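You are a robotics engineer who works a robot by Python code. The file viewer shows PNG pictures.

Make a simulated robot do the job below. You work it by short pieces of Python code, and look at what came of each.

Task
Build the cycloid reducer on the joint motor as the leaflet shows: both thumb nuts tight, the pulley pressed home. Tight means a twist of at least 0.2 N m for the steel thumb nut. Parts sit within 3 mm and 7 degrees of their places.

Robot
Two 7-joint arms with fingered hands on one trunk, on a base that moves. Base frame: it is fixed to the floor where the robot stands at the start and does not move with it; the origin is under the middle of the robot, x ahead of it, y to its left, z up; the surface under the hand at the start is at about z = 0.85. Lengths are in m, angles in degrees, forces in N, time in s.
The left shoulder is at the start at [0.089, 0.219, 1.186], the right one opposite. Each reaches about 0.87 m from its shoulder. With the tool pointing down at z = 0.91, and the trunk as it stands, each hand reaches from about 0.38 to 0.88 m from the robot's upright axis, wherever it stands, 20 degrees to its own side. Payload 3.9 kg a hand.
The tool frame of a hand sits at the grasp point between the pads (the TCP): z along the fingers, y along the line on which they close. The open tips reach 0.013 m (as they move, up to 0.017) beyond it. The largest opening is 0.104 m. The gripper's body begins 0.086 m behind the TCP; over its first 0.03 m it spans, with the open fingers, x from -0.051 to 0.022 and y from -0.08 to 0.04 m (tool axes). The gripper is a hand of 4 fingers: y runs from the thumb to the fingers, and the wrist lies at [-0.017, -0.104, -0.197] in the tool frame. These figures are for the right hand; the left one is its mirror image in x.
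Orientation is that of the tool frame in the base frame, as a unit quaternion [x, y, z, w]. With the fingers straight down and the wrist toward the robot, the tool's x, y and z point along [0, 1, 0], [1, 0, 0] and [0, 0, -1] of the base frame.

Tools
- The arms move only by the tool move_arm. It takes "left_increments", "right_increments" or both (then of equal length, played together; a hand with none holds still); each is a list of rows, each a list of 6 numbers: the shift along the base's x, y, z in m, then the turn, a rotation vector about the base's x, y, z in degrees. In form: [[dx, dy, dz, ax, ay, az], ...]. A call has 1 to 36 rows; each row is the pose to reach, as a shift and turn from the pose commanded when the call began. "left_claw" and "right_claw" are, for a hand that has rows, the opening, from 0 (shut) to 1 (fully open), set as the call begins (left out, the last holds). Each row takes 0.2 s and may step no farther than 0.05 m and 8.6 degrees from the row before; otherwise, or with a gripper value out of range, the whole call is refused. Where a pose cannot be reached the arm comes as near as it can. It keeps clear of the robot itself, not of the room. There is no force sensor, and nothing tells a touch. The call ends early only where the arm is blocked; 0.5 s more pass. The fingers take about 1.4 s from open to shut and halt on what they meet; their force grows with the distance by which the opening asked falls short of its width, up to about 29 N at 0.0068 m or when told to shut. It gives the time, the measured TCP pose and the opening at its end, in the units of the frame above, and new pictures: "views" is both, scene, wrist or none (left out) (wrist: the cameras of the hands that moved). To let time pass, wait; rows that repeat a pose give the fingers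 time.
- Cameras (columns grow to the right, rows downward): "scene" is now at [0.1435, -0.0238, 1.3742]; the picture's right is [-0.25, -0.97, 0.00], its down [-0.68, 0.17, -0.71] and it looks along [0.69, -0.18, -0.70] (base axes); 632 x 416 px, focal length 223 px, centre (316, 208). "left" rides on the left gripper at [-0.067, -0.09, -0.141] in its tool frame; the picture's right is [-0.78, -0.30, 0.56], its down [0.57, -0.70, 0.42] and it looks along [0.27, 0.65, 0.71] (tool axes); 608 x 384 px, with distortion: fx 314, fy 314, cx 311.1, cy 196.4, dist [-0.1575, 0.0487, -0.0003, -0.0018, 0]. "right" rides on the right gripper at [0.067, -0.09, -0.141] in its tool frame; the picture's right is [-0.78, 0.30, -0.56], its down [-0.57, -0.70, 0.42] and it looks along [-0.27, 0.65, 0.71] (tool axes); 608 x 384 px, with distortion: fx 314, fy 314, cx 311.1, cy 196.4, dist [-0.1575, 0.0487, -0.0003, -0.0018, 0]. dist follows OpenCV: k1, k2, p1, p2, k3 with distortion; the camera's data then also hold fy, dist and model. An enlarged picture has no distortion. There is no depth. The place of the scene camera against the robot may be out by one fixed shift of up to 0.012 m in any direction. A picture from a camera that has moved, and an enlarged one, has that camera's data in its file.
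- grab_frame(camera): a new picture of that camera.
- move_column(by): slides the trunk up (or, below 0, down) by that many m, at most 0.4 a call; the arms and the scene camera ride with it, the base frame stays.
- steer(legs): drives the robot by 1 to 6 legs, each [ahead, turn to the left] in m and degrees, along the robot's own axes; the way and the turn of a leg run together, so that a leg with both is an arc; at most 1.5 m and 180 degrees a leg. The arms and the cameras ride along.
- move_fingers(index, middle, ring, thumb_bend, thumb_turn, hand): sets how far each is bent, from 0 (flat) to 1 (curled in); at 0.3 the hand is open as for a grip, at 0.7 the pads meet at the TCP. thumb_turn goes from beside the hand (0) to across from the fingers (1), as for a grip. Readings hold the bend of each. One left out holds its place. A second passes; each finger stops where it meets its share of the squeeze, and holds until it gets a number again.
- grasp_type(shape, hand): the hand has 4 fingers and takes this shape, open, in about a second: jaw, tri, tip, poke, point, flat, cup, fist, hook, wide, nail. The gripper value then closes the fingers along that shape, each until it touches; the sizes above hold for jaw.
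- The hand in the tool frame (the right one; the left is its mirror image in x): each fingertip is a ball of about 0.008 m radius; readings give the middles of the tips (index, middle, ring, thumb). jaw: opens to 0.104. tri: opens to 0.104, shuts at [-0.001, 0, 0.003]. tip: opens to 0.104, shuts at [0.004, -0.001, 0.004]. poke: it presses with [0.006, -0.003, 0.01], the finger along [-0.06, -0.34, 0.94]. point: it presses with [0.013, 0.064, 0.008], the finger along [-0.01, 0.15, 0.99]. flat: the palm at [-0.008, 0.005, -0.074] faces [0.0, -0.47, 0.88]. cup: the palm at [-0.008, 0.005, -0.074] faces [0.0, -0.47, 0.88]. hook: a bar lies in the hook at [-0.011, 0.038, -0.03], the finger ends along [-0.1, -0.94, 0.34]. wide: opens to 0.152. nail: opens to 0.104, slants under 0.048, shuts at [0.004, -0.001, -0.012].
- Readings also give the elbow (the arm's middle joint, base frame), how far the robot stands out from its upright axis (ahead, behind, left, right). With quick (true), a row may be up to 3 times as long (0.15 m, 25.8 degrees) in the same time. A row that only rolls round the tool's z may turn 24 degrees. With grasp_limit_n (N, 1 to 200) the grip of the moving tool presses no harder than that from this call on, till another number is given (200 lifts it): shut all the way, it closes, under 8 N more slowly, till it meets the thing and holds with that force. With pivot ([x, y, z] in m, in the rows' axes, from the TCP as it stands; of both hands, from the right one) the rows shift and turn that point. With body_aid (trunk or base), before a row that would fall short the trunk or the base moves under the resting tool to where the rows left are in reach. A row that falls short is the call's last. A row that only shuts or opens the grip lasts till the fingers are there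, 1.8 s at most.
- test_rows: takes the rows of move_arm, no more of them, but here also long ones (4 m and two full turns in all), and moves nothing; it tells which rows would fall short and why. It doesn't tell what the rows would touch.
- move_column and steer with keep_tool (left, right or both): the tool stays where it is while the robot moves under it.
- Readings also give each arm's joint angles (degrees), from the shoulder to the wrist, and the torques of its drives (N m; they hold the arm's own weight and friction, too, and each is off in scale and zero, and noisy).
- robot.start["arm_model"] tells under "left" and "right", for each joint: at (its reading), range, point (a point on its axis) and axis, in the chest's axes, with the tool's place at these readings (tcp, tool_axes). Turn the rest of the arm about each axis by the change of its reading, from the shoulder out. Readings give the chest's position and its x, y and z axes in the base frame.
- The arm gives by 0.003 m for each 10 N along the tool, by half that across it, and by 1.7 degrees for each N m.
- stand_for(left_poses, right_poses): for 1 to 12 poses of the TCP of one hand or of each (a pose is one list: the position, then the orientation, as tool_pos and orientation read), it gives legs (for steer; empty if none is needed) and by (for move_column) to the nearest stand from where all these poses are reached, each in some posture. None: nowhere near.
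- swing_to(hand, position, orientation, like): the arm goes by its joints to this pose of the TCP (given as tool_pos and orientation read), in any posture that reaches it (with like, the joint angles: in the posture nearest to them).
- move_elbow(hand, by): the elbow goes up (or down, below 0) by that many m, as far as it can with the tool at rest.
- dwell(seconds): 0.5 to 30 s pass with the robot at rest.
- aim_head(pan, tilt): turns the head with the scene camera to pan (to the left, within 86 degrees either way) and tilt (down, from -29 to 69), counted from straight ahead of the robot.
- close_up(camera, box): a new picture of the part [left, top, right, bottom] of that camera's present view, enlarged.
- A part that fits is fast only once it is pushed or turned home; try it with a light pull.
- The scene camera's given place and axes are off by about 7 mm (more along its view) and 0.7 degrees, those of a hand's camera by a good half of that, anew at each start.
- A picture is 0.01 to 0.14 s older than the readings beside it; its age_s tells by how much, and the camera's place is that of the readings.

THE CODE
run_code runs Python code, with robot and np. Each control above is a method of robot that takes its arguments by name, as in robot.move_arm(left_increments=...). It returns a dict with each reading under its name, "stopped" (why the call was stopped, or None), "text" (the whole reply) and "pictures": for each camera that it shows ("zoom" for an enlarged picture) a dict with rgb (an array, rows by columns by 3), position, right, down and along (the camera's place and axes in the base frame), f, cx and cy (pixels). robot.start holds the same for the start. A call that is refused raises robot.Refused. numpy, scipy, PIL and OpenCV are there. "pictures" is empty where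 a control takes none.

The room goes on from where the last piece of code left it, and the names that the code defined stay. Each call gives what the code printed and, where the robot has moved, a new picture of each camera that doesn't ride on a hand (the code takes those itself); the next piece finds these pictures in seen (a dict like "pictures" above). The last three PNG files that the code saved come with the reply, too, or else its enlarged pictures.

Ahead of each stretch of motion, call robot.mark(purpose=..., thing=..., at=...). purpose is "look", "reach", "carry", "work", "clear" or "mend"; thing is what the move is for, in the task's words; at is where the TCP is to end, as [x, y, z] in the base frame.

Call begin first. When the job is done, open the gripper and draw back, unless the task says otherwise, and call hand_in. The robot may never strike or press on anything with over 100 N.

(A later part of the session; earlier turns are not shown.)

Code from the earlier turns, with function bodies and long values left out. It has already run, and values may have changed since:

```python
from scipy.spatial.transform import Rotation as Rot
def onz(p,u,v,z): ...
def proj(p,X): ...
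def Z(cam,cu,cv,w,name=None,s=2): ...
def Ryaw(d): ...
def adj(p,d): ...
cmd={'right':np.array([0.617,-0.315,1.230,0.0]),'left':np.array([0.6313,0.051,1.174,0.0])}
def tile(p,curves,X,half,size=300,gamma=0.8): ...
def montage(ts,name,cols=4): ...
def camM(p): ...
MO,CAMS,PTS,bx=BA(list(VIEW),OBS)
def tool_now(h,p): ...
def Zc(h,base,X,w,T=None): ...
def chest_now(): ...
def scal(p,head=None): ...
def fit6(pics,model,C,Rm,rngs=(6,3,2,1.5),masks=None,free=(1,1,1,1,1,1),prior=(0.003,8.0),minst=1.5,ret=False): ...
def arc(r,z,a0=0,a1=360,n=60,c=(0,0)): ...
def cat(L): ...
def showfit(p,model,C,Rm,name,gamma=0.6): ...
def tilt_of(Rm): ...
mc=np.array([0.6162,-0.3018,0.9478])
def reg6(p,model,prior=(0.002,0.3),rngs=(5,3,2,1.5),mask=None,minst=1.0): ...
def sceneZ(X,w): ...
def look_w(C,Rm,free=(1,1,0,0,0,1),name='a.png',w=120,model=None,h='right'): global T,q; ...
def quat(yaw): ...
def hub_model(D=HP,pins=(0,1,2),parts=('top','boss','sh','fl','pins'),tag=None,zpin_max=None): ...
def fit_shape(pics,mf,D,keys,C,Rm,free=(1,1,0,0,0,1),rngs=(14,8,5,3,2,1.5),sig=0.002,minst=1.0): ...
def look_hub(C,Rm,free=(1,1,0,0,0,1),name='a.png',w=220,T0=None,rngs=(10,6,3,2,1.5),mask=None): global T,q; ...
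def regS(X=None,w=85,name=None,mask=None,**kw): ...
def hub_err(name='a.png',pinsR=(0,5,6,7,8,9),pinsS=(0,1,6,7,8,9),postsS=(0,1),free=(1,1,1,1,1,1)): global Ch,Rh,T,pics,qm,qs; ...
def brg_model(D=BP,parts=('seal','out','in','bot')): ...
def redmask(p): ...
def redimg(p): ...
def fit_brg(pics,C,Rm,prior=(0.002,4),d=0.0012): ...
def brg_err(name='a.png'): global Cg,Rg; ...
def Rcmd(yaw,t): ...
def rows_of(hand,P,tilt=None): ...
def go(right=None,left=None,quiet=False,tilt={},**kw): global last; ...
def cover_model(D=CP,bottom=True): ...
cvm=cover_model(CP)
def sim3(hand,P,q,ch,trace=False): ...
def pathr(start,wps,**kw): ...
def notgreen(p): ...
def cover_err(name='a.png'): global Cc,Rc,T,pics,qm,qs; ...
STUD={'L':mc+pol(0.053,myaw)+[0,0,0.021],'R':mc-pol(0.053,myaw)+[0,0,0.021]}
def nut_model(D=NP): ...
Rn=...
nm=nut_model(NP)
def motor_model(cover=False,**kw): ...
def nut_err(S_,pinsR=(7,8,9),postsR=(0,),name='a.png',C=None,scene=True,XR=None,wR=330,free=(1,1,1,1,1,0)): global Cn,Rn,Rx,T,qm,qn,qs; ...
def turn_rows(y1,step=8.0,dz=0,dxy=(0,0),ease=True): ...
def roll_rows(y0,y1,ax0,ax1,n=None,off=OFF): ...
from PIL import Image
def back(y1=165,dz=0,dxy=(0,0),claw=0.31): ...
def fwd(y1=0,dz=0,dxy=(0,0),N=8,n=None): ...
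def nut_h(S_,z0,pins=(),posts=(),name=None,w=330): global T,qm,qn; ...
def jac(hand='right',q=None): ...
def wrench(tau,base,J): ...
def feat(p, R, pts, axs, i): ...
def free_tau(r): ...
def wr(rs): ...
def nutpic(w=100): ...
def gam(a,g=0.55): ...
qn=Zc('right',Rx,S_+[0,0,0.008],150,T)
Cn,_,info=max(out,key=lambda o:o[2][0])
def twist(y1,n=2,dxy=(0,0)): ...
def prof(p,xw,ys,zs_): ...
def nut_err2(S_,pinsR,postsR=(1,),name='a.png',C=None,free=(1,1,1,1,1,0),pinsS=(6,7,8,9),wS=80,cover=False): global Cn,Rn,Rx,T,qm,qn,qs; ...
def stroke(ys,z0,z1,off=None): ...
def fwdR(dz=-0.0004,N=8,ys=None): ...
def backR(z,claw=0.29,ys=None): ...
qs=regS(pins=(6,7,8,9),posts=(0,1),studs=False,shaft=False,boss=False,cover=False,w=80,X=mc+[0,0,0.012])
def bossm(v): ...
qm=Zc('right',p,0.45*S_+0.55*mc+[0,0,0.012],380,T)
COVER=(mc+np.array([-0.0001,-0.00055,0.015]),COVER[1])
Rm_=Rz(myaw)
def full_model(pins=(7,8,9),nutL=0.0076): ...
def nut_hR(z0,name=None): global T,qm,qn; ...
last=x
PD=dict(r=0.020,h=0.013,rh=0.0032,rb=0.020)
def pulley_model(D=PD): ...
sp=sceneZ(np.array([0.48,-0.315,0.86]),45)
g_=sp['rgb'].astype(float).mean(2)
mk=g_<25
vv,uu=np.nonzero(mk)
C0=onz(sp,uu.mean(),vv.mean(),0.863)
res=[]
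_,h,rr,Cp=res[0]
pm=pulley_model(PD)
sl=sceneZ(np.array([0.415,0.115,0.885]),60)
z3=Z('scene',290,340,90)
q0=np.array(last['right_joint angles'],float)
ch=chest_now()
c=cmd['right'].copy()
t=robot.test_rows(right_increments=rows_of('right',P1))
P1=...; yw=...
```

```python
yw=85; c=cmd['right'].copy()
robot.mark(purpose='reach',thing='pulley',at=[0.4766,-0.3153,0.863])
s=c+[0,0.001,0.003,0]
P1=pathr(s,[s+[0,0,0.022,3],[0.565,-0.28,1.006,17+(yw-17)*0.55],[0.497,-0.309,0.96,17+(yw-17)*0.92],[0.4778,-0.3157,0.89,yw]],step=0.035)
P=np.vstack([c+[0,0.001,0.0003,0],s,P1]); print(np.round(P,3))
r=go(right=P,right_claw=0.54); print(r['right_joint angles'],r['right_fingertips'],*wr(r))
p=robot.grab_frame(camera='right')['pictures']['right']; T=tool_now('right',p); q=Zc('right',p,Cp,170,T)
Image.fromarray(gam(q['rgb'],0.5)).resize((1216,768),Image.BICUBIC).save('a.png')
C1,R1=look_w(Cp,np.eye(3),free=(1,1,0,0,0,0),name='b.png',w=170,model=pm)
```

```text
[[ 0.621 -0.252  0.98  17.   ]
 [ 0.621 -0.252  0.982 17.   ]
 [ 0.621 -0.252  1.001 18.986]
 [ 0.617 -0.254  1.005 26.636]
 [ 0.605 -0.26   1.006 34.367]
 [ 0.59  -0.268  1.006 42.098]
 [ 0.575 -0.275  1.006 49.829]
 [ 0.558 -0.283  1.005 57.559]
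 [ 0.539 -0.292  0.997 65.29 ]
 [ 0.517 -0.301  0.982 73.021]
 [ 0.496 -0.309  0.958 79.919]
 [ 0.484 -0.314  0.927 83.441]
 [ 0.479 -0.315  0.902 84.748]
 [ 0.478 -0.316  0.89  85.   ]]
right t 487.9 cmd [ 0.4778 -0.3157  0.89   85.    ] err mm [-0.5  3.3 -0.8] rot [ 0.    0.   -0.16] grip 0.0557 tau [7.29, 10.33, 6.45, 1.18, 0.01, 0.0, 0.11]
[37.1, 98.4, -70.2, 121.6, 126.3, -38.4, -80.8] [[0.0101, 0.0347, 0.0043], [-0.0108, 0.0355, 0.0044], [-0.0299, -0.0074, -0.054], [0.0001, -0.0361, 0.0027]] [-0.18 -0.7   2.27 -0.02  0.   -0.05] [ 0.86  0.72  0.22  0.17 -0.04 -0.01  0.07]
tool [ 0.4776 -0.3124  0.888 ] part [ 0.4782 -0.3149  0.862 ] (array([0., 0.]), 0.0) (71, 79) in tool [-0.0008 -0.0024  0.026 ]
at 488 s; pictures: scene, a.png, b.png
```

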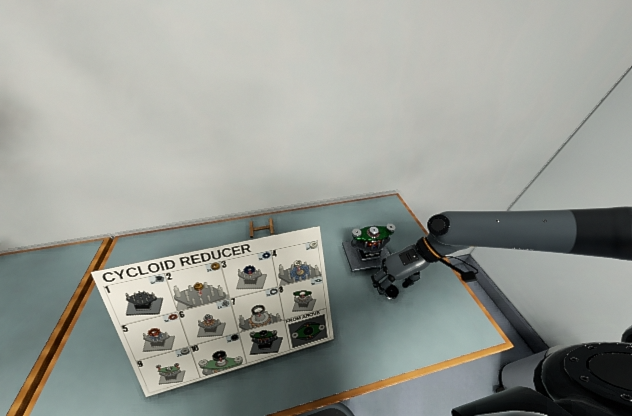

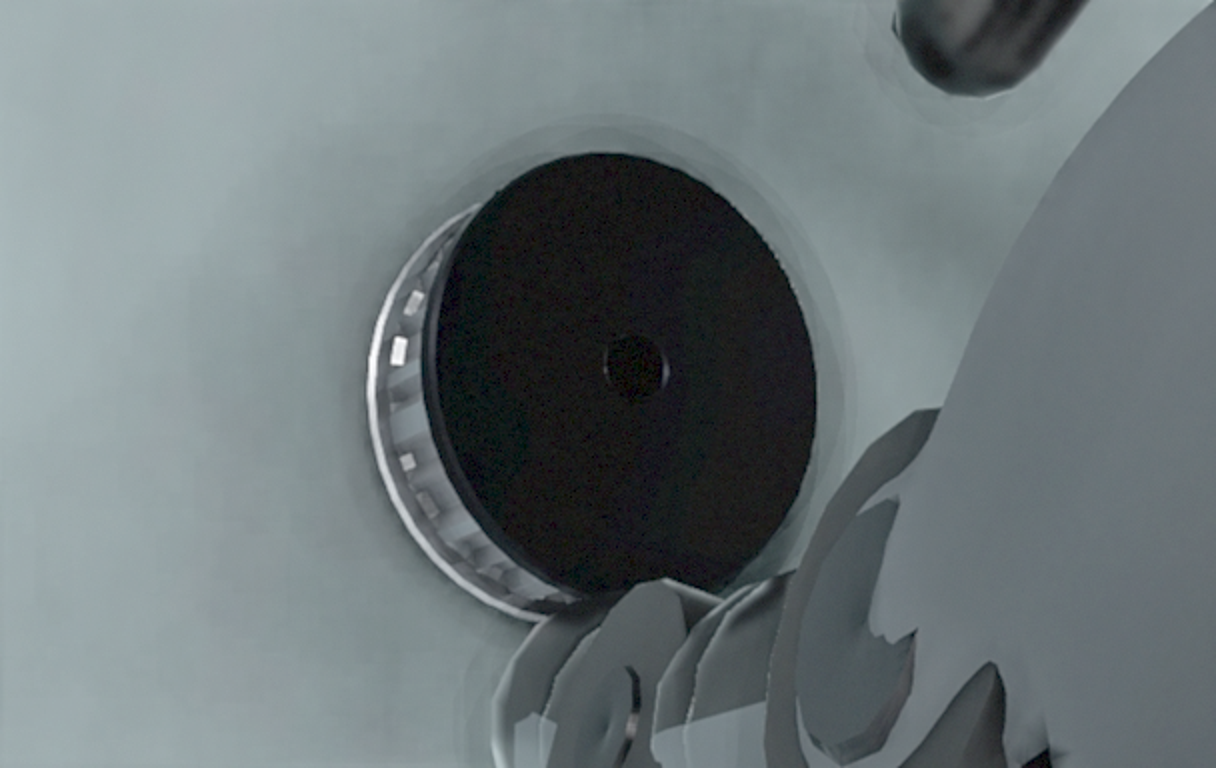

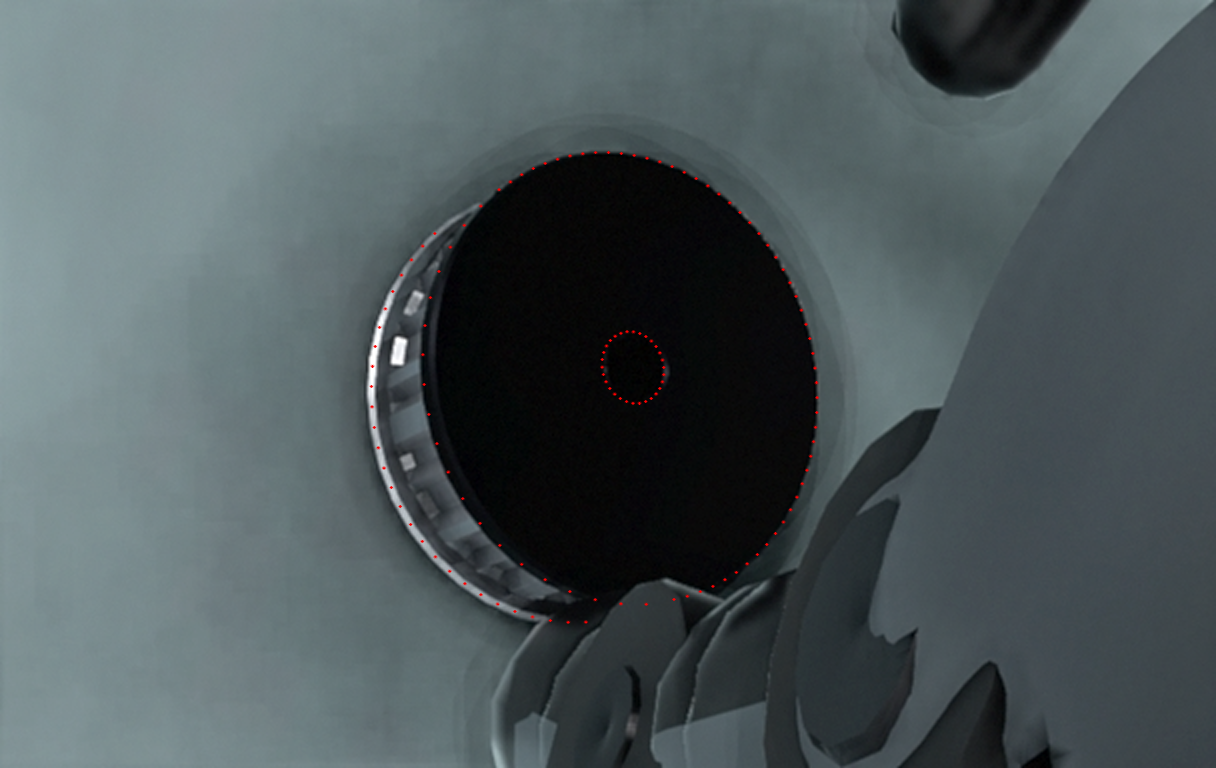

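```python
Cq,_,PDn,info=fit_shape([q,sp],pulley_model,PD,['r','h','rb'],C1,np.eye(3),free=(1,1,0,0,0,0),rngs=(6,4,3,2),minst=0.7) if False else (None,None,PD,None)
PD.update(h=0.013); pm=pulley_model(PD)
g=np.array([0.4783,-0.3163,0.8632,85])
r=go(right=[np.r_[g[:2],0.880,85],np.r_[g[:2],0.869,85],g]); print(*wr(r))
C1,R1=look_w(np.r_[C1[:2],0.863],np.eye(3),free=(1,1,0,0,0,0),name='b.png',w=190,model=pm)
it=T[1].T@(C1-T[0])
if abs(it[0]+0.0005)<0.0025 and abs(it[1]+0.001)<0.003:
    r=go(right=[g],right_claw=0,grasp_limit_n=5); print(r['right_fingertips'],r['right_bend'],*wr(r))
    C2,R2=look_w(C1,np.eye(3),free=(1,1,1,1,1,0),name='a.png',w=190,model=pm)
```

```text
right t 488.9 cmd [ 0.4783 -0.3163  0.8632 85.    ] err mm [ 1.5  2.1 -0.8] rot [-0.   -0.11 -0.16] grip 0.0561 tau [6.03, 10.27, 5.95, 1.31, 0.05, 0.06, -0.01]
[-0.01 -0.16 -0.84  0.02 -0.05 -0.  ] [-0.58  0.49 -0.22  0.04 -0.01  0.07 -0.05]
tool [ 0.4799 -0.3143  0.8623] part [ 0.4787 -0.3164  0.863 ] (array([0., 0.]), 0.0) (60, 78) in tool [ 0.0011 -0.0022 -0.0007]
right t 489.6 cmd [ 0.4783 -0.3163  0.8632 85.    ] err mm [ 1.5  1.8 -0.6] rot [ 0.    0.   -0.16] grip 0.0451 tau [6.69, 9.94, 5.46, 1.31, -0.14, -0.01, -0.01]
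[[0.009, 0.0285, 0.0037], [-0.0107, 0.0278, 0.004], [-0.0299, -0.0074, -0.054], [0.0004, -0.0323, 0.0035]] [0.54, 0.55, 0.95, 0.51, 1.0] [ 0.12 -0.54 -1.34 -0.01 -0.    0.05] [ 0.08  0.15 -0.72 -0.15 -0.2  -0.01 -0.06]
tool [ 0.4799 -0.3145  0.8625] part [ 0.4792 -0.3155  0.8617] (array([-0.5, -1.8]), 0.0) (69, 79) in tool [ 0.0006 -0.0011  0.0008]
at 490 s; pictures: scene, b.png, a.png
```

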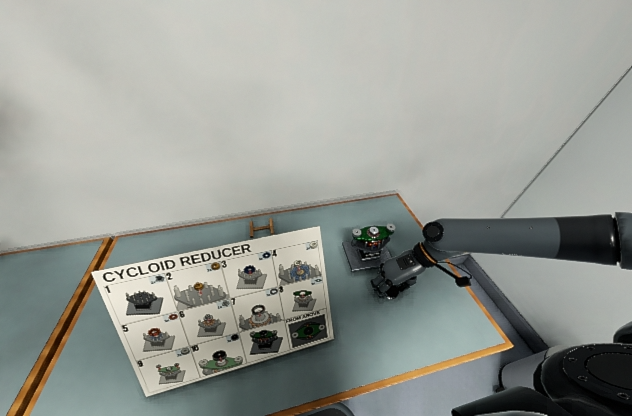

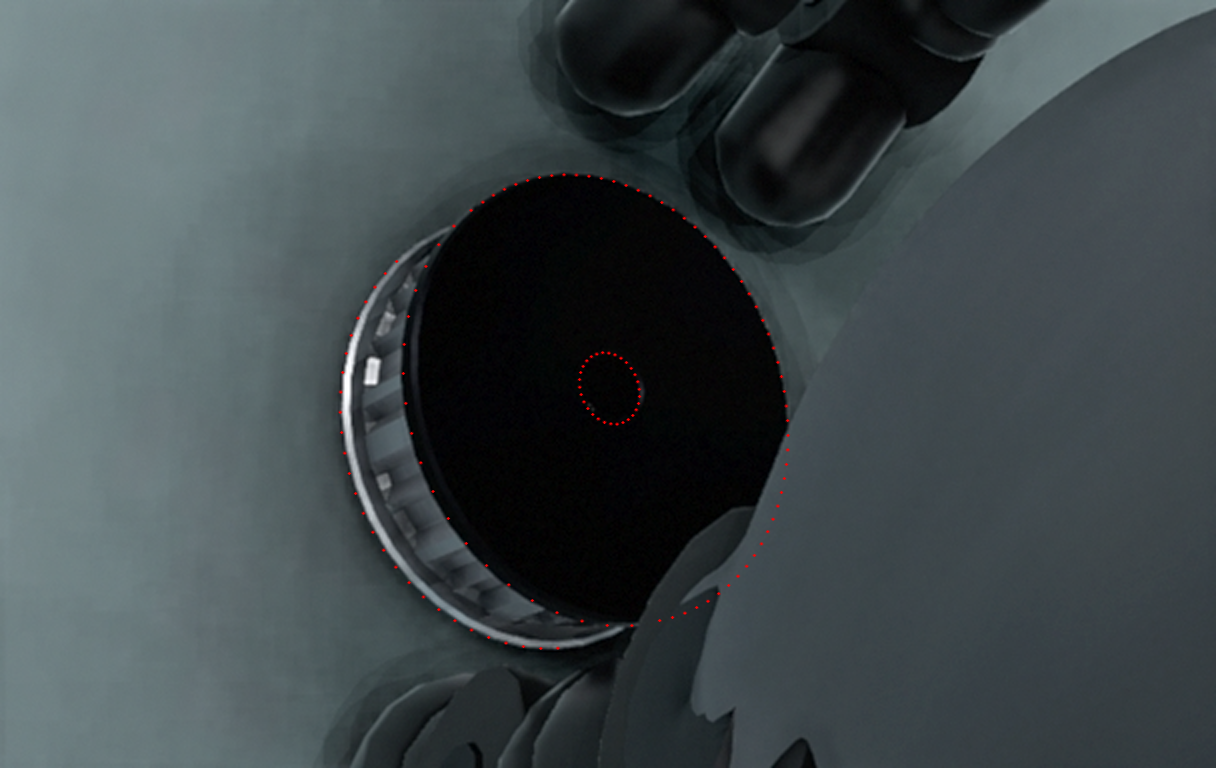

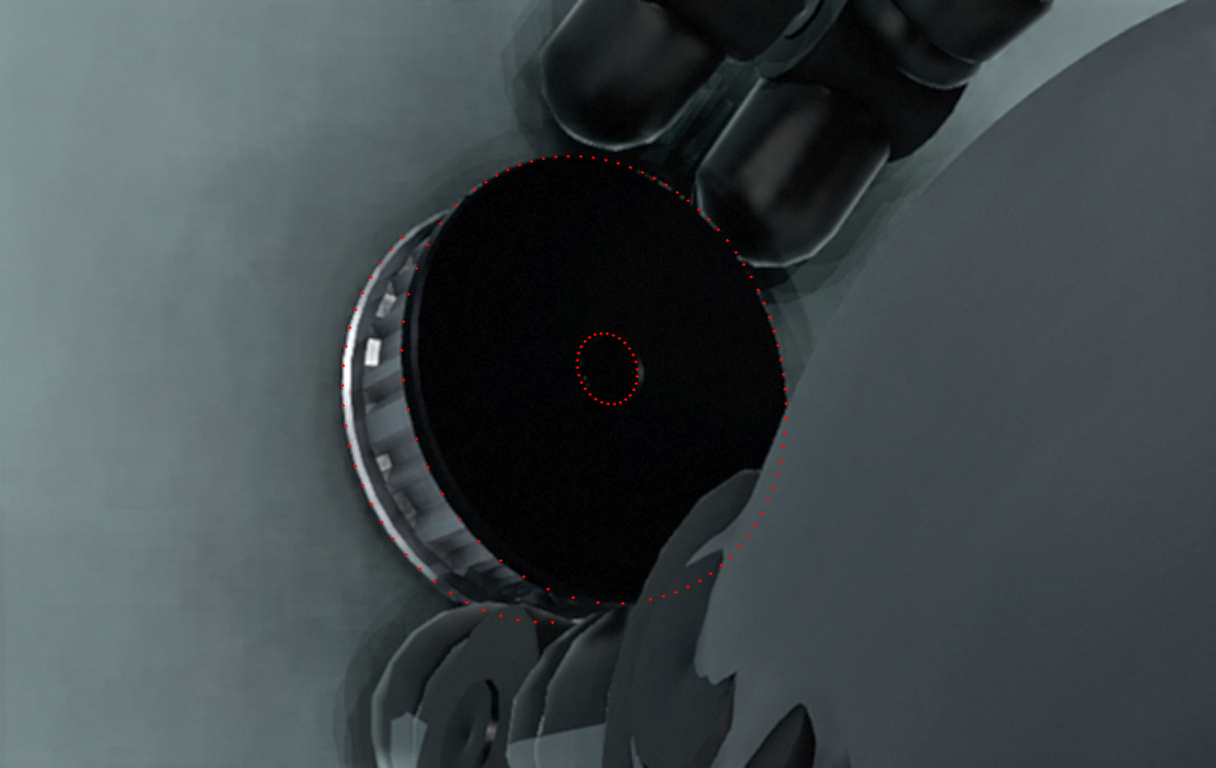

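```python
last=robot.dwell(seconds=0.7); print(last['right_grip_width'],last['right_fingertips'],last['right_bend'],*wr(last))
C2,R2=look_w(C1,np.eye(3),free=(1,1,1,1,1,0),name='a.png',w=190,model=pm)
```

```text
0.0301 [[0.0095, 0.0227, 0.0039], [-0.0112, 0.0193, 0.0038], [-0.0299, -0.0074, -0.054], [0.0001, -0.0307, 0.0027]] [0.58, 0.61, 0.95, 0.55, 1.0] [ 0.32 -0.66 -3.46  0.02 -0.01  0.09] [-0.97 -0.02 -0.87 -0.72 -0.25  0.02 -0.15]
tool [ 0.4796 -0.3141  0.8631] part [ 0.4785 -0.3156  0.8619] (array([-1., -2.]), -0.0) (67, 78) in tool [ 0.001  -0.0016  0.0012]
at 490 s; pictures: scene, a.png
```

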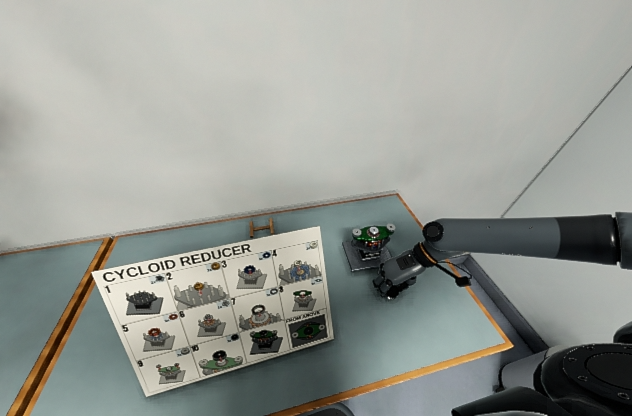

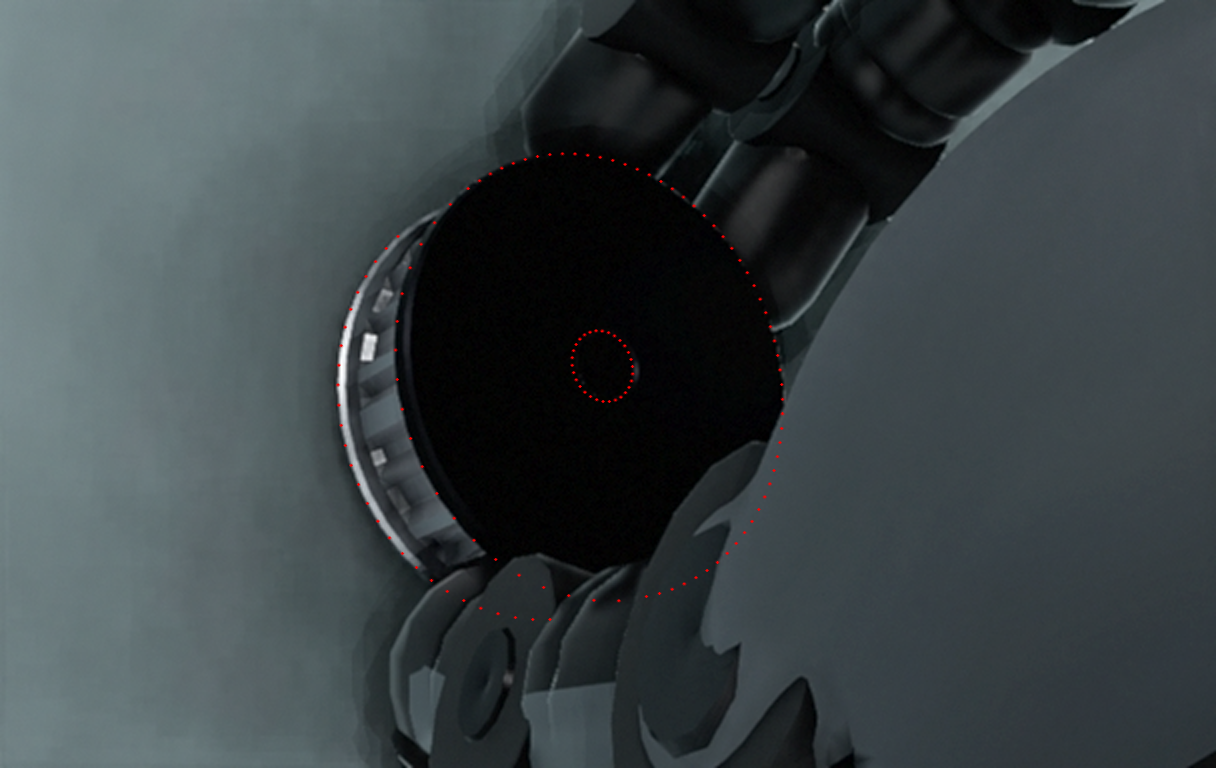

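```python
robot.mark(purpose='carry',thing='pulley',at=[0.617,-0.302,0.985])
c=cmd['right'].copy()
r=go(right=[c+[0,0,0.006,0],c+[0,0,0.015,0],c+[0,0,0.025,0]]); print(r['right_fingertips'],*wr(r))
C3,R3=look_w(C2+[0,0,0.0235],np.eye(3),free=(1,1,1,1,1,0),name='a.png',w=190,model=pm)
```

```text
right t 491.4 cmd [ 0.4783 -0.3163  0.8882 85.    ] err mm [ 1.9  2.6 -1.5] rot [-0.   -0.11 -0.16] grip 0.0292 tau [7.17, 9.24, 6.75, 0.75, 0.19, -0.02, 0.01]
[[0.0095, 0.0227, 0.0039], [-0.0112, 0.0193, 0.0038], [-0.0298, -0.0059, -0.0616], [0.0003, -0.0269, 0.0036]] [0.27 0.38 1.36 0.02 0.03 0.07] [ 0.77 -0.45  0.5  -0.35  0.13 -0.01 -0.03]
tool [ 0.4802 -0.3131  0.8861] part [ 0.4785 -0.3138  0.8874] (array([-1.6, -0. ]), -0.0) (64, 76) in tool [ 0.0017 -0.0008 -0.0013]
at 491 s; pictures: scene, a.png
```

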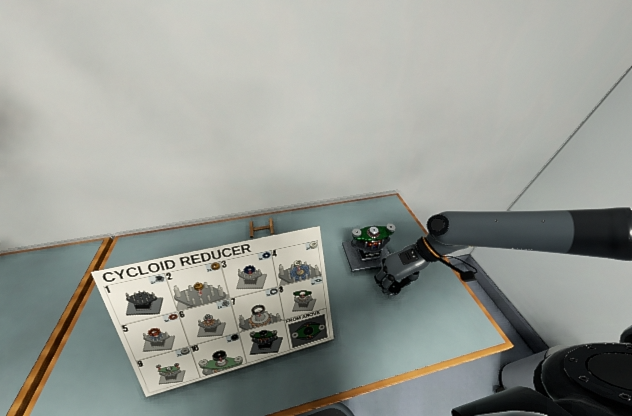

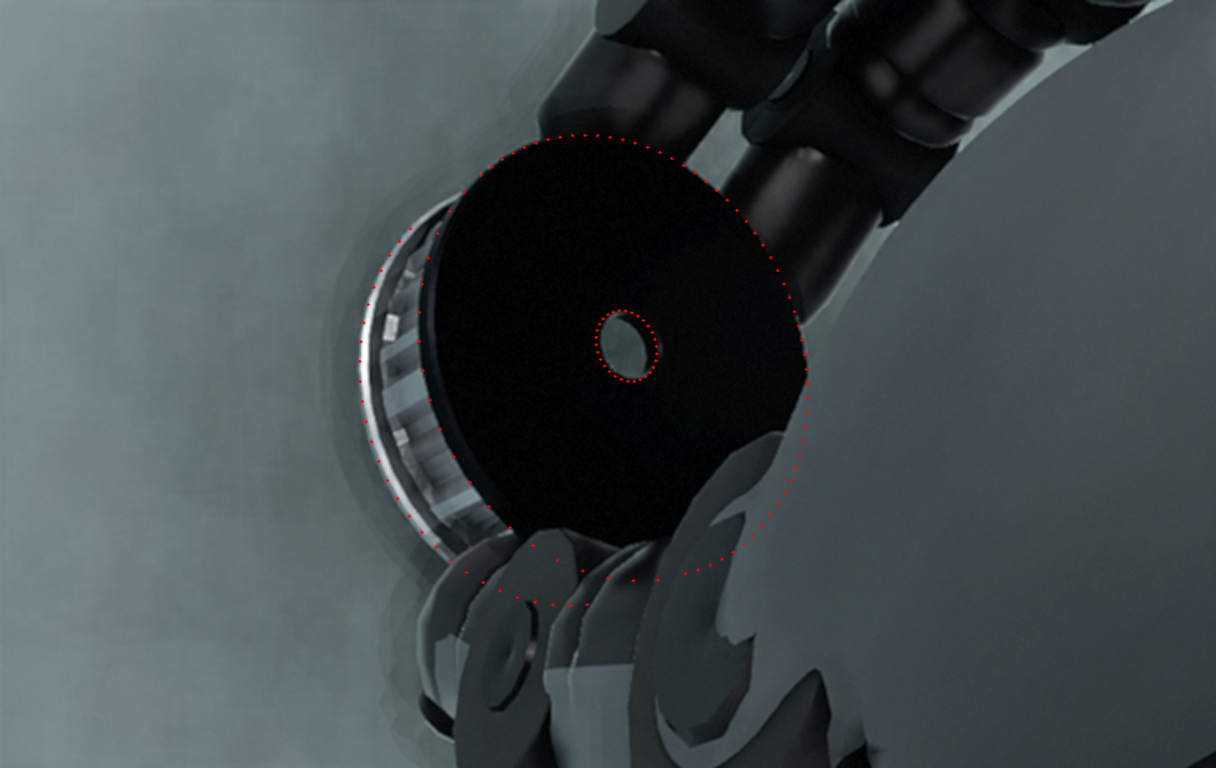

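```python
HELD=(T[1].T@(C3-T[0]),T[1].T@R3); c=cmd['right'].copy(); tgt=np.array([0.6188,-0.3039,0.9945,50])
P=pathr(c,[c+[0.004,0.001,0.035,-1],[0.512,-0.312,0.982,79],[0.58,-0.306,1.012,60],tgt],step=0.03,ang=6); print(np.round(P,3))
print(sim3('right',P,np.array(last['right_joint angles'],float),chest_now()))
r=go(right=P); print(r['right_fingertips'],*wr(r))
def asm_model(pins=(6,7,8,9),posts=(0,1),nuts=('L','R'),boss=False):
    m0=motor_model(pins=pins,posts=list(posts),studs=False,shaft=False,boss=False,cover=False); oc=Rm_.T@(COVER[0]-mc); ob=Rm_.T@(np.array([-0.0001,-0.0002,0.0273]))
    on={k:Rm_.T@(STUD[k]+[0.0003,0.0002,{'L':0.0077,'R':0.0080}[k]]-mc) for k in nuts}
    def m(v):
        P,Tn=cvm(v-oc); keep=(np.abs(P[:,0])<0.04)&(np.hypot(P[:,0],P[:,1])>0.0215); L=[m0(v),(P[keep]+oc,Tn[keep])]
        for k in nuts: N=nm(v-on[k]); L.append((N[0]+on[k],N[1]))
        if boss: B=bossm(v-ob); L.append((B[0]+ob,B[1]))
        return cat(L)
    return m
def regany(q0,model,rngs=(8,5,3,2,1.5)):
    M=camM(q0); best=None
    for a in (-1,0,1):
        for b in (-1,0,1):
            q,info=reg6(adj(q0,np.r_[(a*M[:,0]+b*M[:,1])*0.002,0,0,0]),model,rngs=rngs)
            if best is None or info[0]>best[1][0]: best=(q,info)
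    return best
BC=mc+np.array([-0.0001,-0.0002,0.0273])
def pul_err(C=None,name='a.png',free=(1,1,1,1,1,0),nutsR=('L',),pinsR=(6,7,8,9),hand=True):
    global T,qm,qs,qn,Cn,Rn
    pics=[]; tiles=[]
    p=robot.grab_frame(camera='right')['pictures']['right']; T=tool_now('right',p)
    if hand:
        mR=asm_model(pins=pinsR,posts=(0,),nuts=nutsR); qm,i0=regany(Zc('right',p,mc+[0,0,0.01],330,T),mR); Rt=camM(qm)@MO['right'][1].T; T=(qm['position']-Rt@MO['right'][0],Rt)
        print('hand reg',i0,'tool',T[0],'vs cmd',np.round((T[0]-cmd['right'][:3])*1e3,1),'rot',np.round(np.degrees(Rot.from_matrix(Rt@Ryaw(cmd['right'][3]).T).as_rotvec()),2))
    C=T[0]+T[1]@HELD[0] if C is None else C
    if hand: qn=Zc('right',p,C,190,T); pics.append(qn); tiles.append((qm,mR))
    mS=asm_model(); qs,i1=regany(sceneZ(mc+[0,0,0.015],70),mS,rngs=(12,8,5,3,2,1.5)); pics.append(qs); tiles.append((qs,mS)); print('scene reg',i1)
    out=[fit6(pics,pm,C+[0,0,z],np.eye(3),rngs=(8,5,3,2,1.5),free=free,prior=(0.002,3),minst=0.8) for z in (-0.0015,0,0.0015)]
    Cn,Rn,info=max(out,key=lambda o:o[2][0])
    print('pulley top - boss top',np.round((Cn-BC)*1e3,2),'bottom',np.round((Cn+Rn@[0,0,-PD['h']]-BC)*1e3,2),tilt_of(Rn)[0],info,'in tool',T[1].T@(Cn-T[0]))
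    montage([tile(p_,[Cn+pm(Rn.T@(p_['position']-Cn))[0]@Rn.T,(mc+m_(Rm_.T@(p_['position']-mc))[0]@Rm_.T,1)],mc+[0,0,0.02],0.062,800,0.55) for p_,m_ in tiles],name,len(tiles))
    return Cn+Rn@[0,0,-PD['h']]-BC
e=pul_err()
```

```text
[[ 0.479 -0.316  0.904 84.683]
 [ 0.484 -0.315  0.932 83.587]
 [ 0.495 -0.314  0.959 81.874]
 [ 0.512 -0.312  0.982 79.023]
 [ 0.534 -0.31   0.997 73.556]
 [ 0.553 -0.308  1.007 67.811]
 [ 0.573 -0.307  1.012 62.065]
 [ 0.594 -0.305  1.009 56.32 ]
 [ 0.611 -0.304  1.    52.011]
 [ 0.619 -0.304  0.994 50.   ]]
(array([ 47.92  ,  96.4912, -64.6157, 119.6607, 104.5659, -33.7416, -23.5939]), {'fore': 0.244, 'wrist': 0.244, 'upper': 0.417, 'hand': 0.195, 'cam': 0.217, 'low': 1.326, 'motor': 0.206, 'elb_motor': 0.42, 'up_motor': 0.495, 'elb_leaf': 0.439}, 18, 34)
right t 493.9 cmd [ 0.6188 -0.3039  0.9945 50.    ] err mm [1.4 3.9 0.3] rot [ 0.22 -0.08  0.01] grip 0.0291 tau [8.9, 9.1, 7.92, 0.21, -0.55, 0.74, 0.03]
[[0.0095, 0.0227, 0.0039], [-0.0112, 0.0193, 0.0038], [-0.0295, -0.0055, -0.0631], [-0.0006, -0.0268, 0.0029]] [ 0.46  0.02 -0.59  0.01 -0.03 -0.01] [-0.26  0.38 -0.24  0.23 -0.06  0.1  -0.02]
hand reg (263, 307) tool [ 0.6203 -0.3006  0.9921] vs cmd [ 1.5  3.3 -2.4] rot [0.03 0.3  0.04]
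scene reg (396, 466)
pulley top - boss top [ 1.54  1.54 19.46] bottom [1.58 1.26 6.46] [-0.2  1.2] (147, 171) in tool [ 0.0021 -0.0016 -0.0025]
at 494 s; pictures: scene, a.png
```

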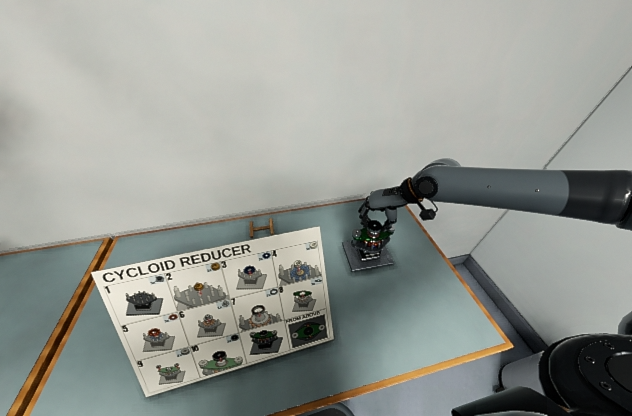

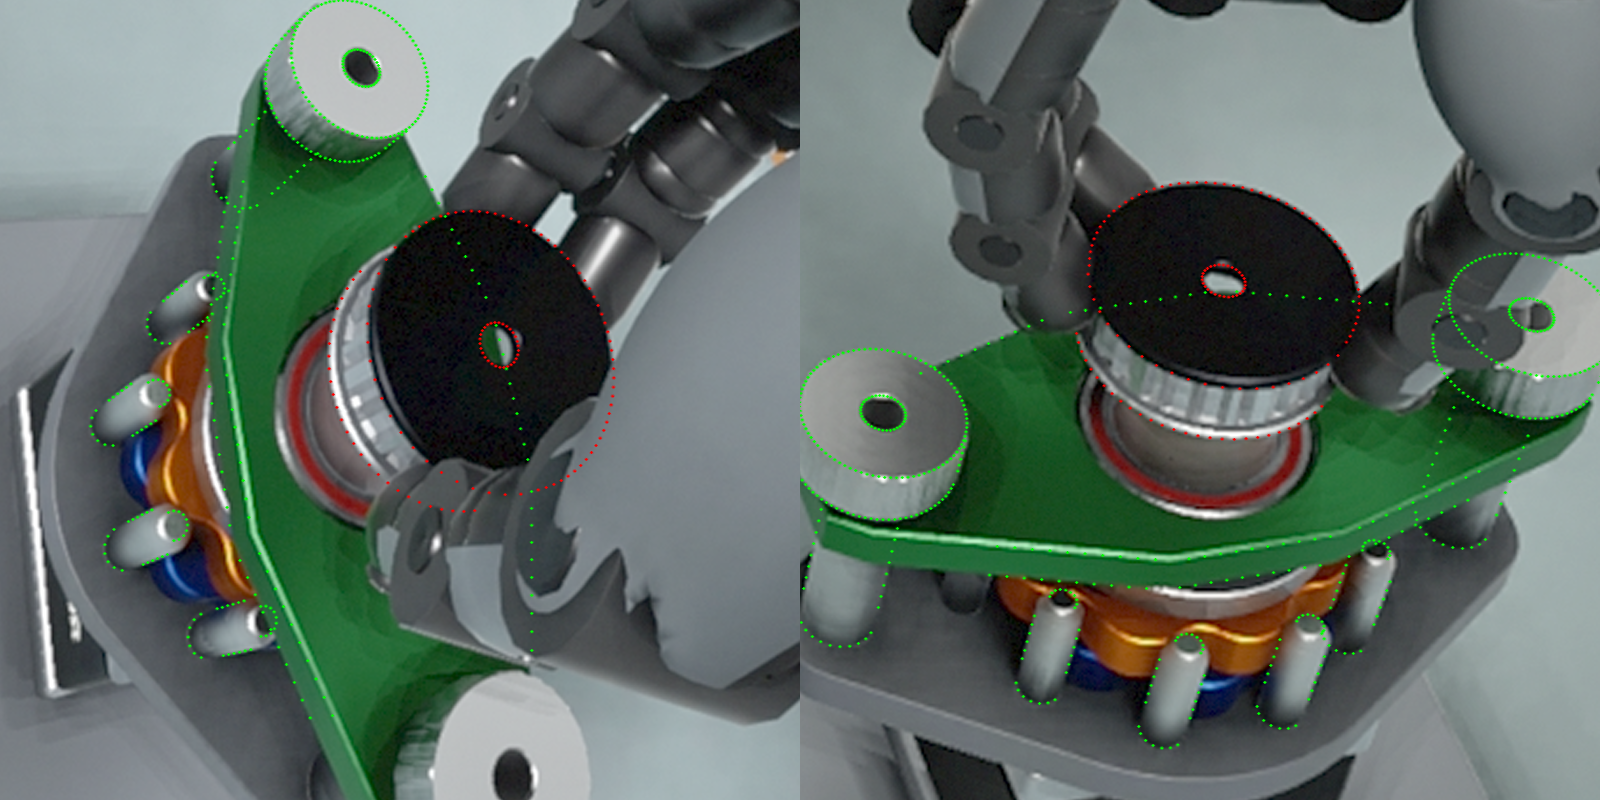

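```python
c=cmd['right'].copy(); r=go(right=[c+[-0.0003,-0.0006,-0.004,0]]); print(*wr(r))
HELD=(T[1].T@(Cn-T[0]),T[1].T@Rn); e=pul_err()
```

```text
right t 494.5 cmd [ 0.6185 -0.3045  0.9905 50.    ] err mm [ 0.8  1.6 -1.8] rot [ 0.22 -0.08  0.01] grip 0.0291 tau [9.19, 8.68, 8.14, 0.3, -0.43, 0.64, 0.03]
[-0.27  0.34  0.2   0.   -0.01  0.04] [ 0.06 -0.09  0.01  0.28  0.06  0.   -0.02]
hand reg (244, 278) tool [ 0.6195 -0.3026  0.9876] vs cmd [ 1.   1.9 -2.9] rot [-0.18  0.35 -0.06]
scene reg (377, 437)
pulley top - boss top [ 0.36 -0.57 15.61] bottom [ 0.28 -0.87  2.62] [0.4 1.3] (141, 181) in tool [ 0.0024 -0.002  -0.0031]
at 494 s; pictures: scene, a.png
```

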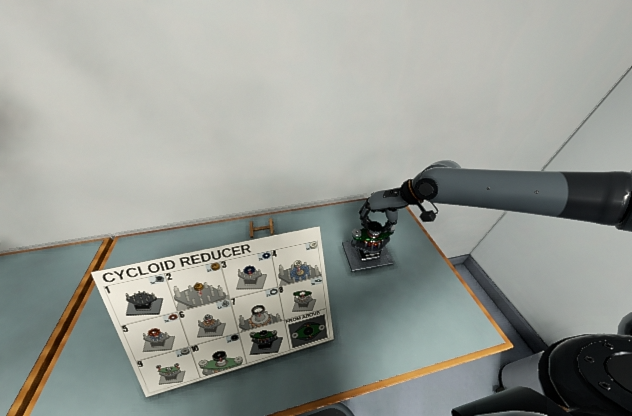

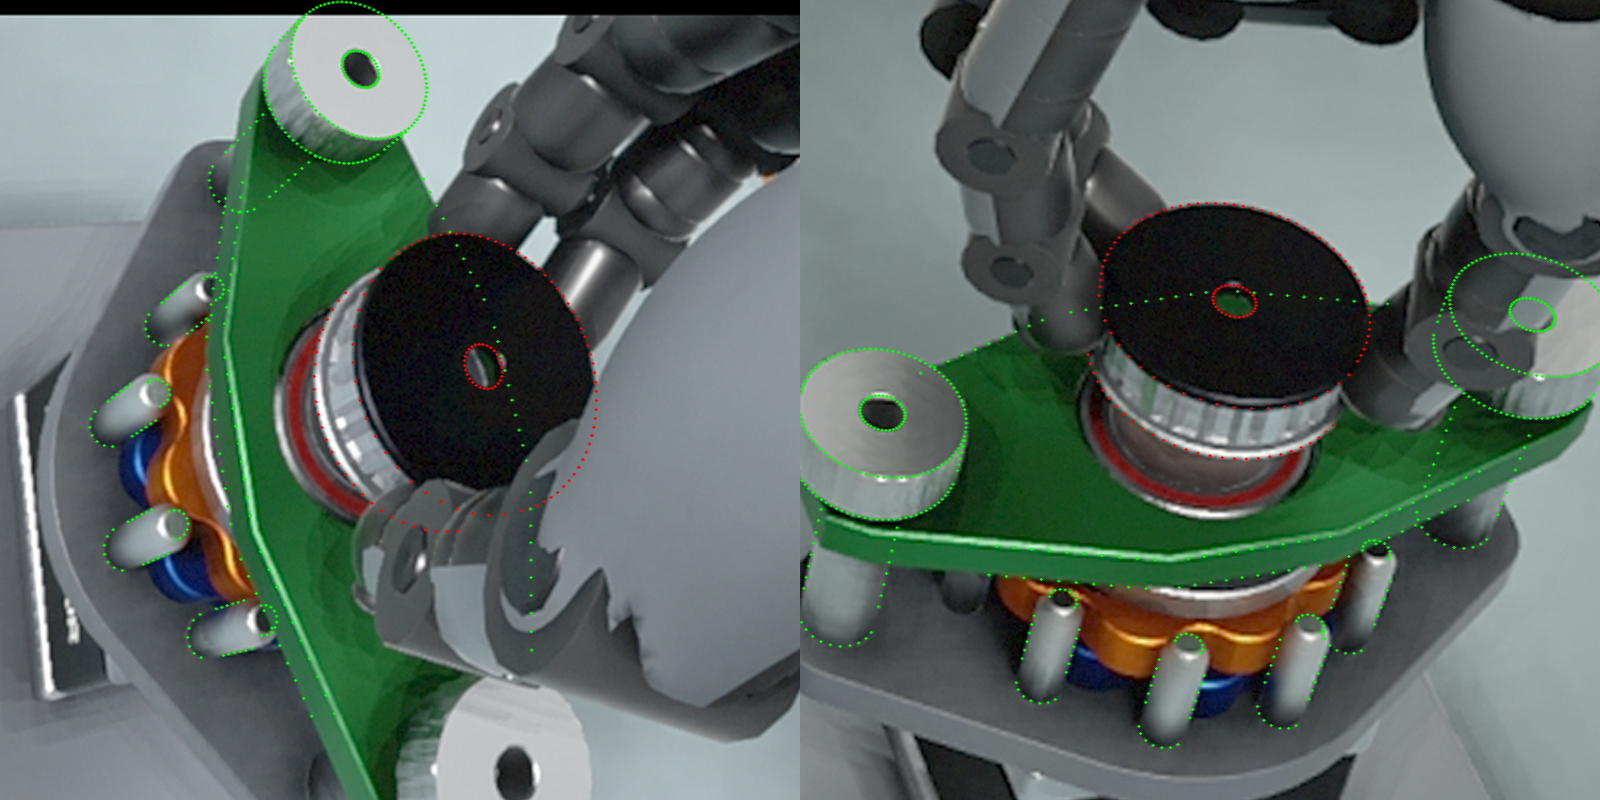

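```python
c=cmd['right'].copy(); r=go(right=[c+[0,0.0004,-0.002,0],c+[0,0.0005,-0.0045,0],c+[0,0.0005,-0.007,0]]); print(r['right_fingertips'],*wr(r))
HELD=(T[1].T@(Cn-T[0]),T[1].T@Rn); e=pul_err()
```

```text
right t 495.5 cmd [ 0.6185 -0.304   0.9835 50.    ] err mm [ 0.4  3.5 -0.4] rot [ 0.11 -0.04  0.01] grip 0.0291 tau [8.85, 8.21, 8.21, 0.21, -0.41, 0.74, 0.0]
[[0.0095, 0.0227, 0.0039], [-0.0112, 0.0193, 0.0038], [-0.0295, -0.0055, -0.0631], [-0.0006, -0.0268, 0.0029]] [ 0.72  0.82 -1.01  0.02  0.    0.06] [-0.28 -0.6   0.1   0.07  0.08  0.11 -0.04]
hand reg (242, 274) tool [ 0.6196 -0.3015  0.9812] vs cmd [ 1.1  2.5 -2.3] rot [-0.02  0.24  0.09]
scene reg (382, 451)
pulley top - boss top [0.57 0.61 9.04] bottom [ 0.59  0.26 -3.96] [-0.1  1.5] (139, 172) in tool [ 0.0023 -0.0018 -0.0029]
at 495 s; pictures: scene, a.png
```

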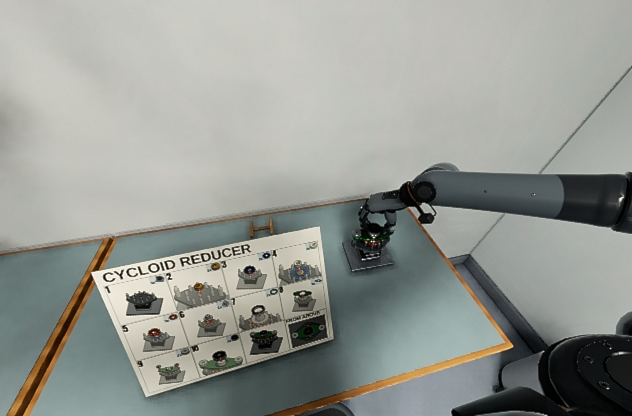

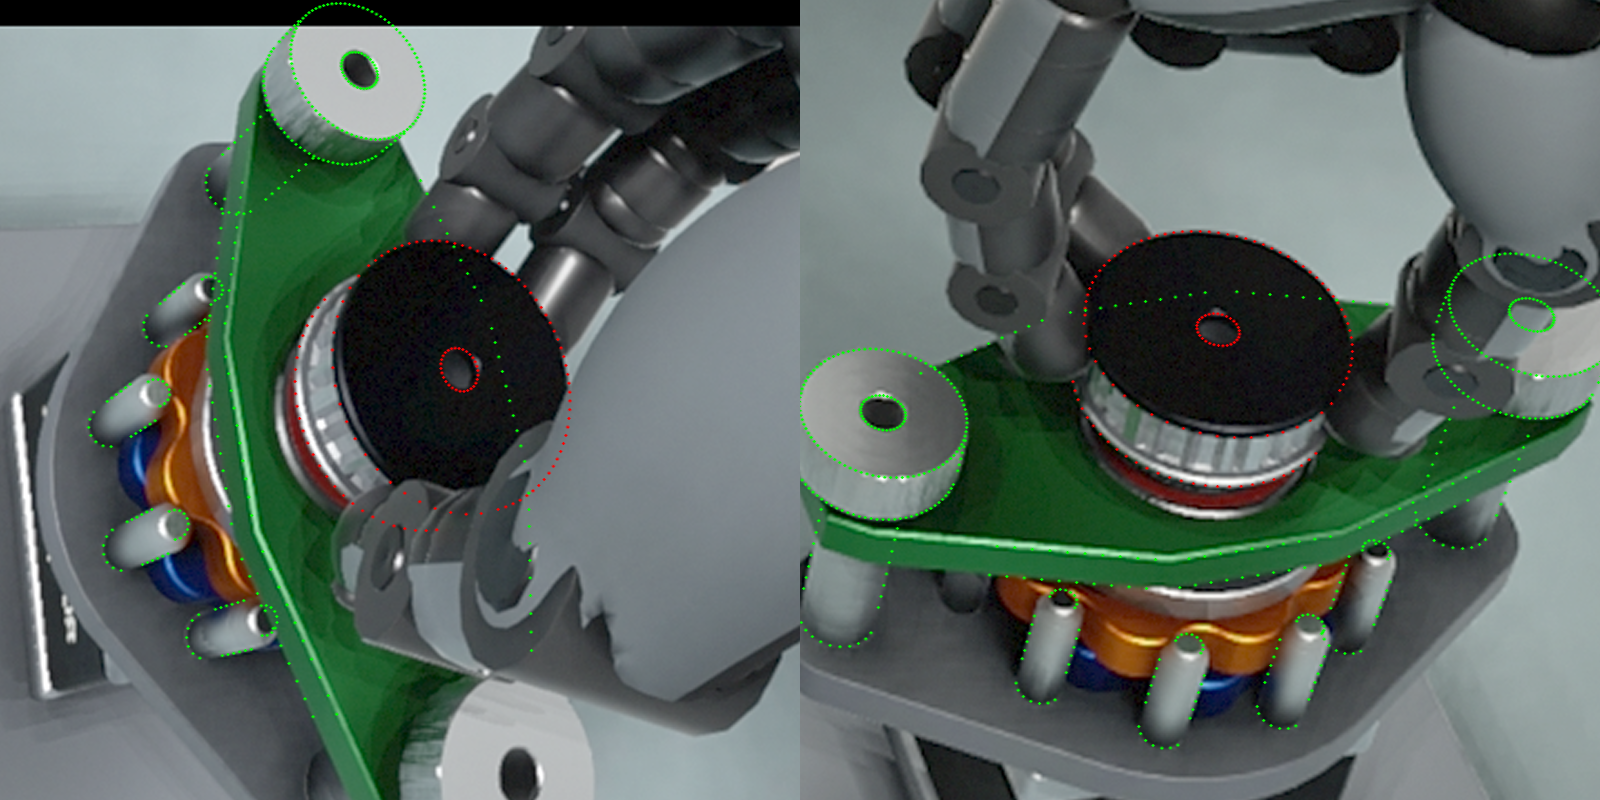

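```python
c=cmd['right'].copy(); r=go(right=[c+[-0.0002,-0.0001,-0.0027,0],c+[-0.0002,-0.0001,-0.0052,0]]); print(r['right_fingertips'],*wr(r))
e=pul_err(C=Cn+[0,0,-0.003])
```

```text
right t 496.2 cmd [ 0.6183 -0.3041  0.9783 50.    ] err mm [-0.9  2.4 -1.4] rot [0.25 0.03 0.01] grip 0.0291 tau [8.56, 8.88, 7.95, 0.06, -0.43, 0.49, -0.04]
[[0.0095, 0.0227, 0.0039], [-0.0112, 0.0193, 0.0038], [-0.0295, -0.0055, -0.0631], [-0.0006, -0.0268, 0.0029]] [-0.42 -0.24 -0.55  0.02 -0.    0.1 ] [-0.64  0.   -0.15 -0.09  0.06 -0.15 -0.09]
hand reg (242, 271) tool [ 0.619  -0.3024  0.9758] vs cmd [ 0.7  1.7 -2.5] rot [-0.07  0.21  0.05]
scene reg (362, 429)
pulley top - boss top [ 0.29 -0.14  4.15] bottom [-0.29 -0.48 -8.84] [2.6 1.5] (151, 180) in tool [ 0.0022 -0.0015 -0.0035]
at 497 s; pictures: scene, a.png
```

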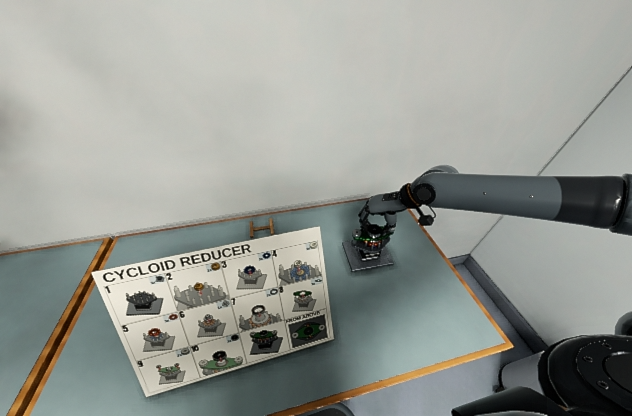

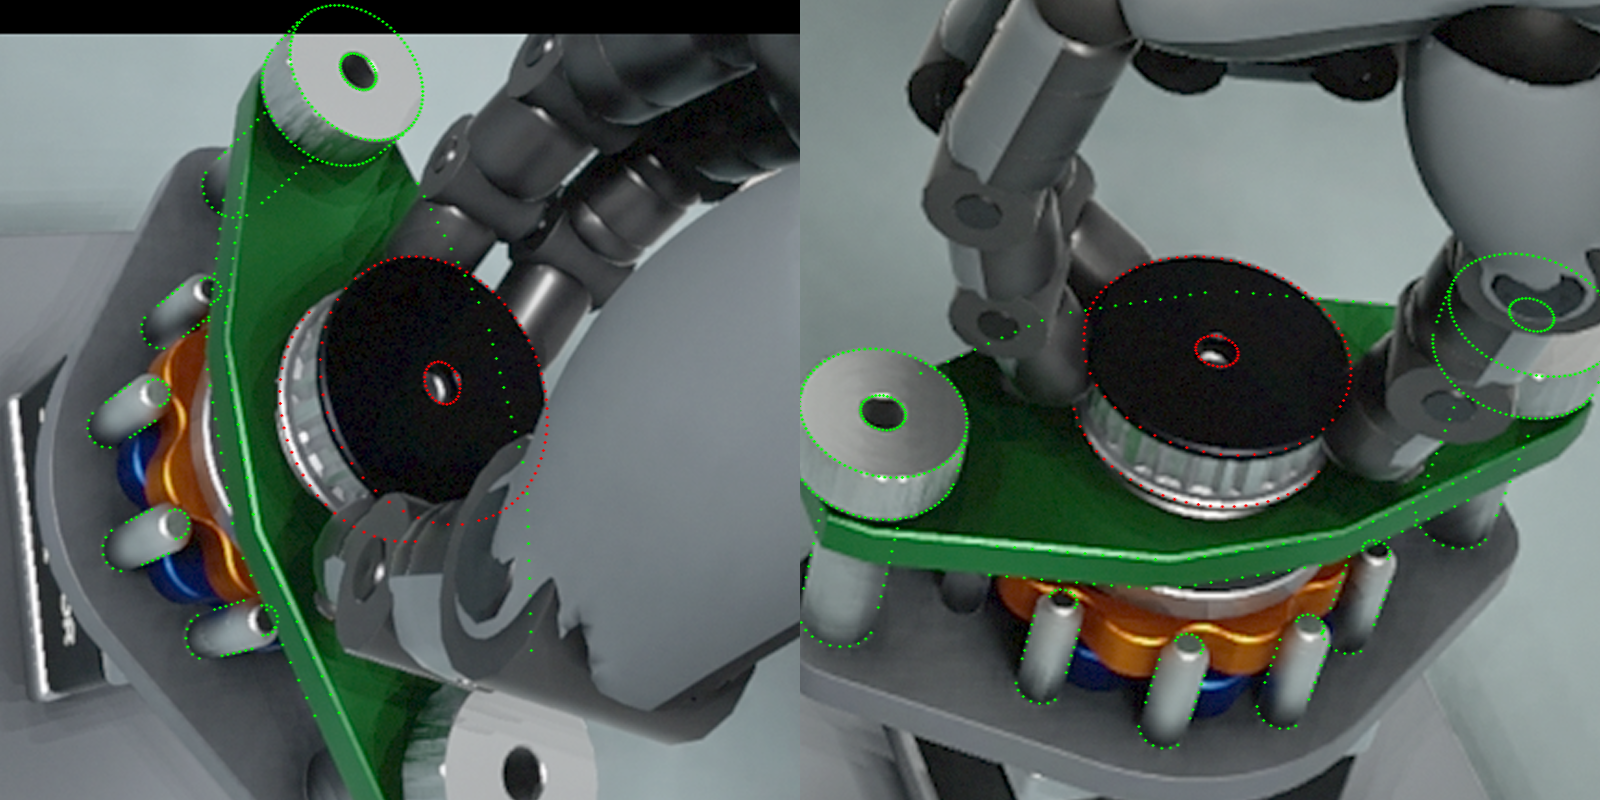

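```python
c=cmd['right'].copy()
robot.mark(purpose='work',thing='pulley',at=[0.6146,-0.3026,0.989])
P=np.array([c+[0,0,0.0002,0],c+[0,0,0.0008,0],c+[-0.0003,0,0.010,0],[0.6165,-0.3042,0.997,50],[0.615,-0.3044,1.0005,50]])
r=go(right=P,right_claw=0.47); print(*wr(r))
e=pul_err(C=Cn+[0,0,-0.0005],name='a.png'); PZ=[Cn.copy()]
```

```text
right t 499.1 cmd [ 0.615  -0.3044  1.0005 50.    ] err mm [0.7 2.7 0.4] rot [ 0.11 -0.04 -0.13] grip 0.0486 tau [9.35, 8.85, 8.32, -0.15, -0.35, 0.58, 0.01]
[-0.85  0.01  1.38  0.03  0.01  0.08] [ 0.52  0.12  0.23 -0.05  0.14 -0.03 -0.03]
hand reg (269, 312) tool [ 0.6154 -0.3026  0.9984] vs cmd [ 0.4  1.8 -2.1] rot [-0.13  0.22 -0.03]
scene reg (360, 425)
pulley top - boss top [ 0.1  -0.18  1.44] bottom [  0.07  -0.29 -11.56] [0.1 0.5] (146, 192) in tool [-0.0004  0.0009  0.0218]
at 499 s; pictures: scene, a.png
```

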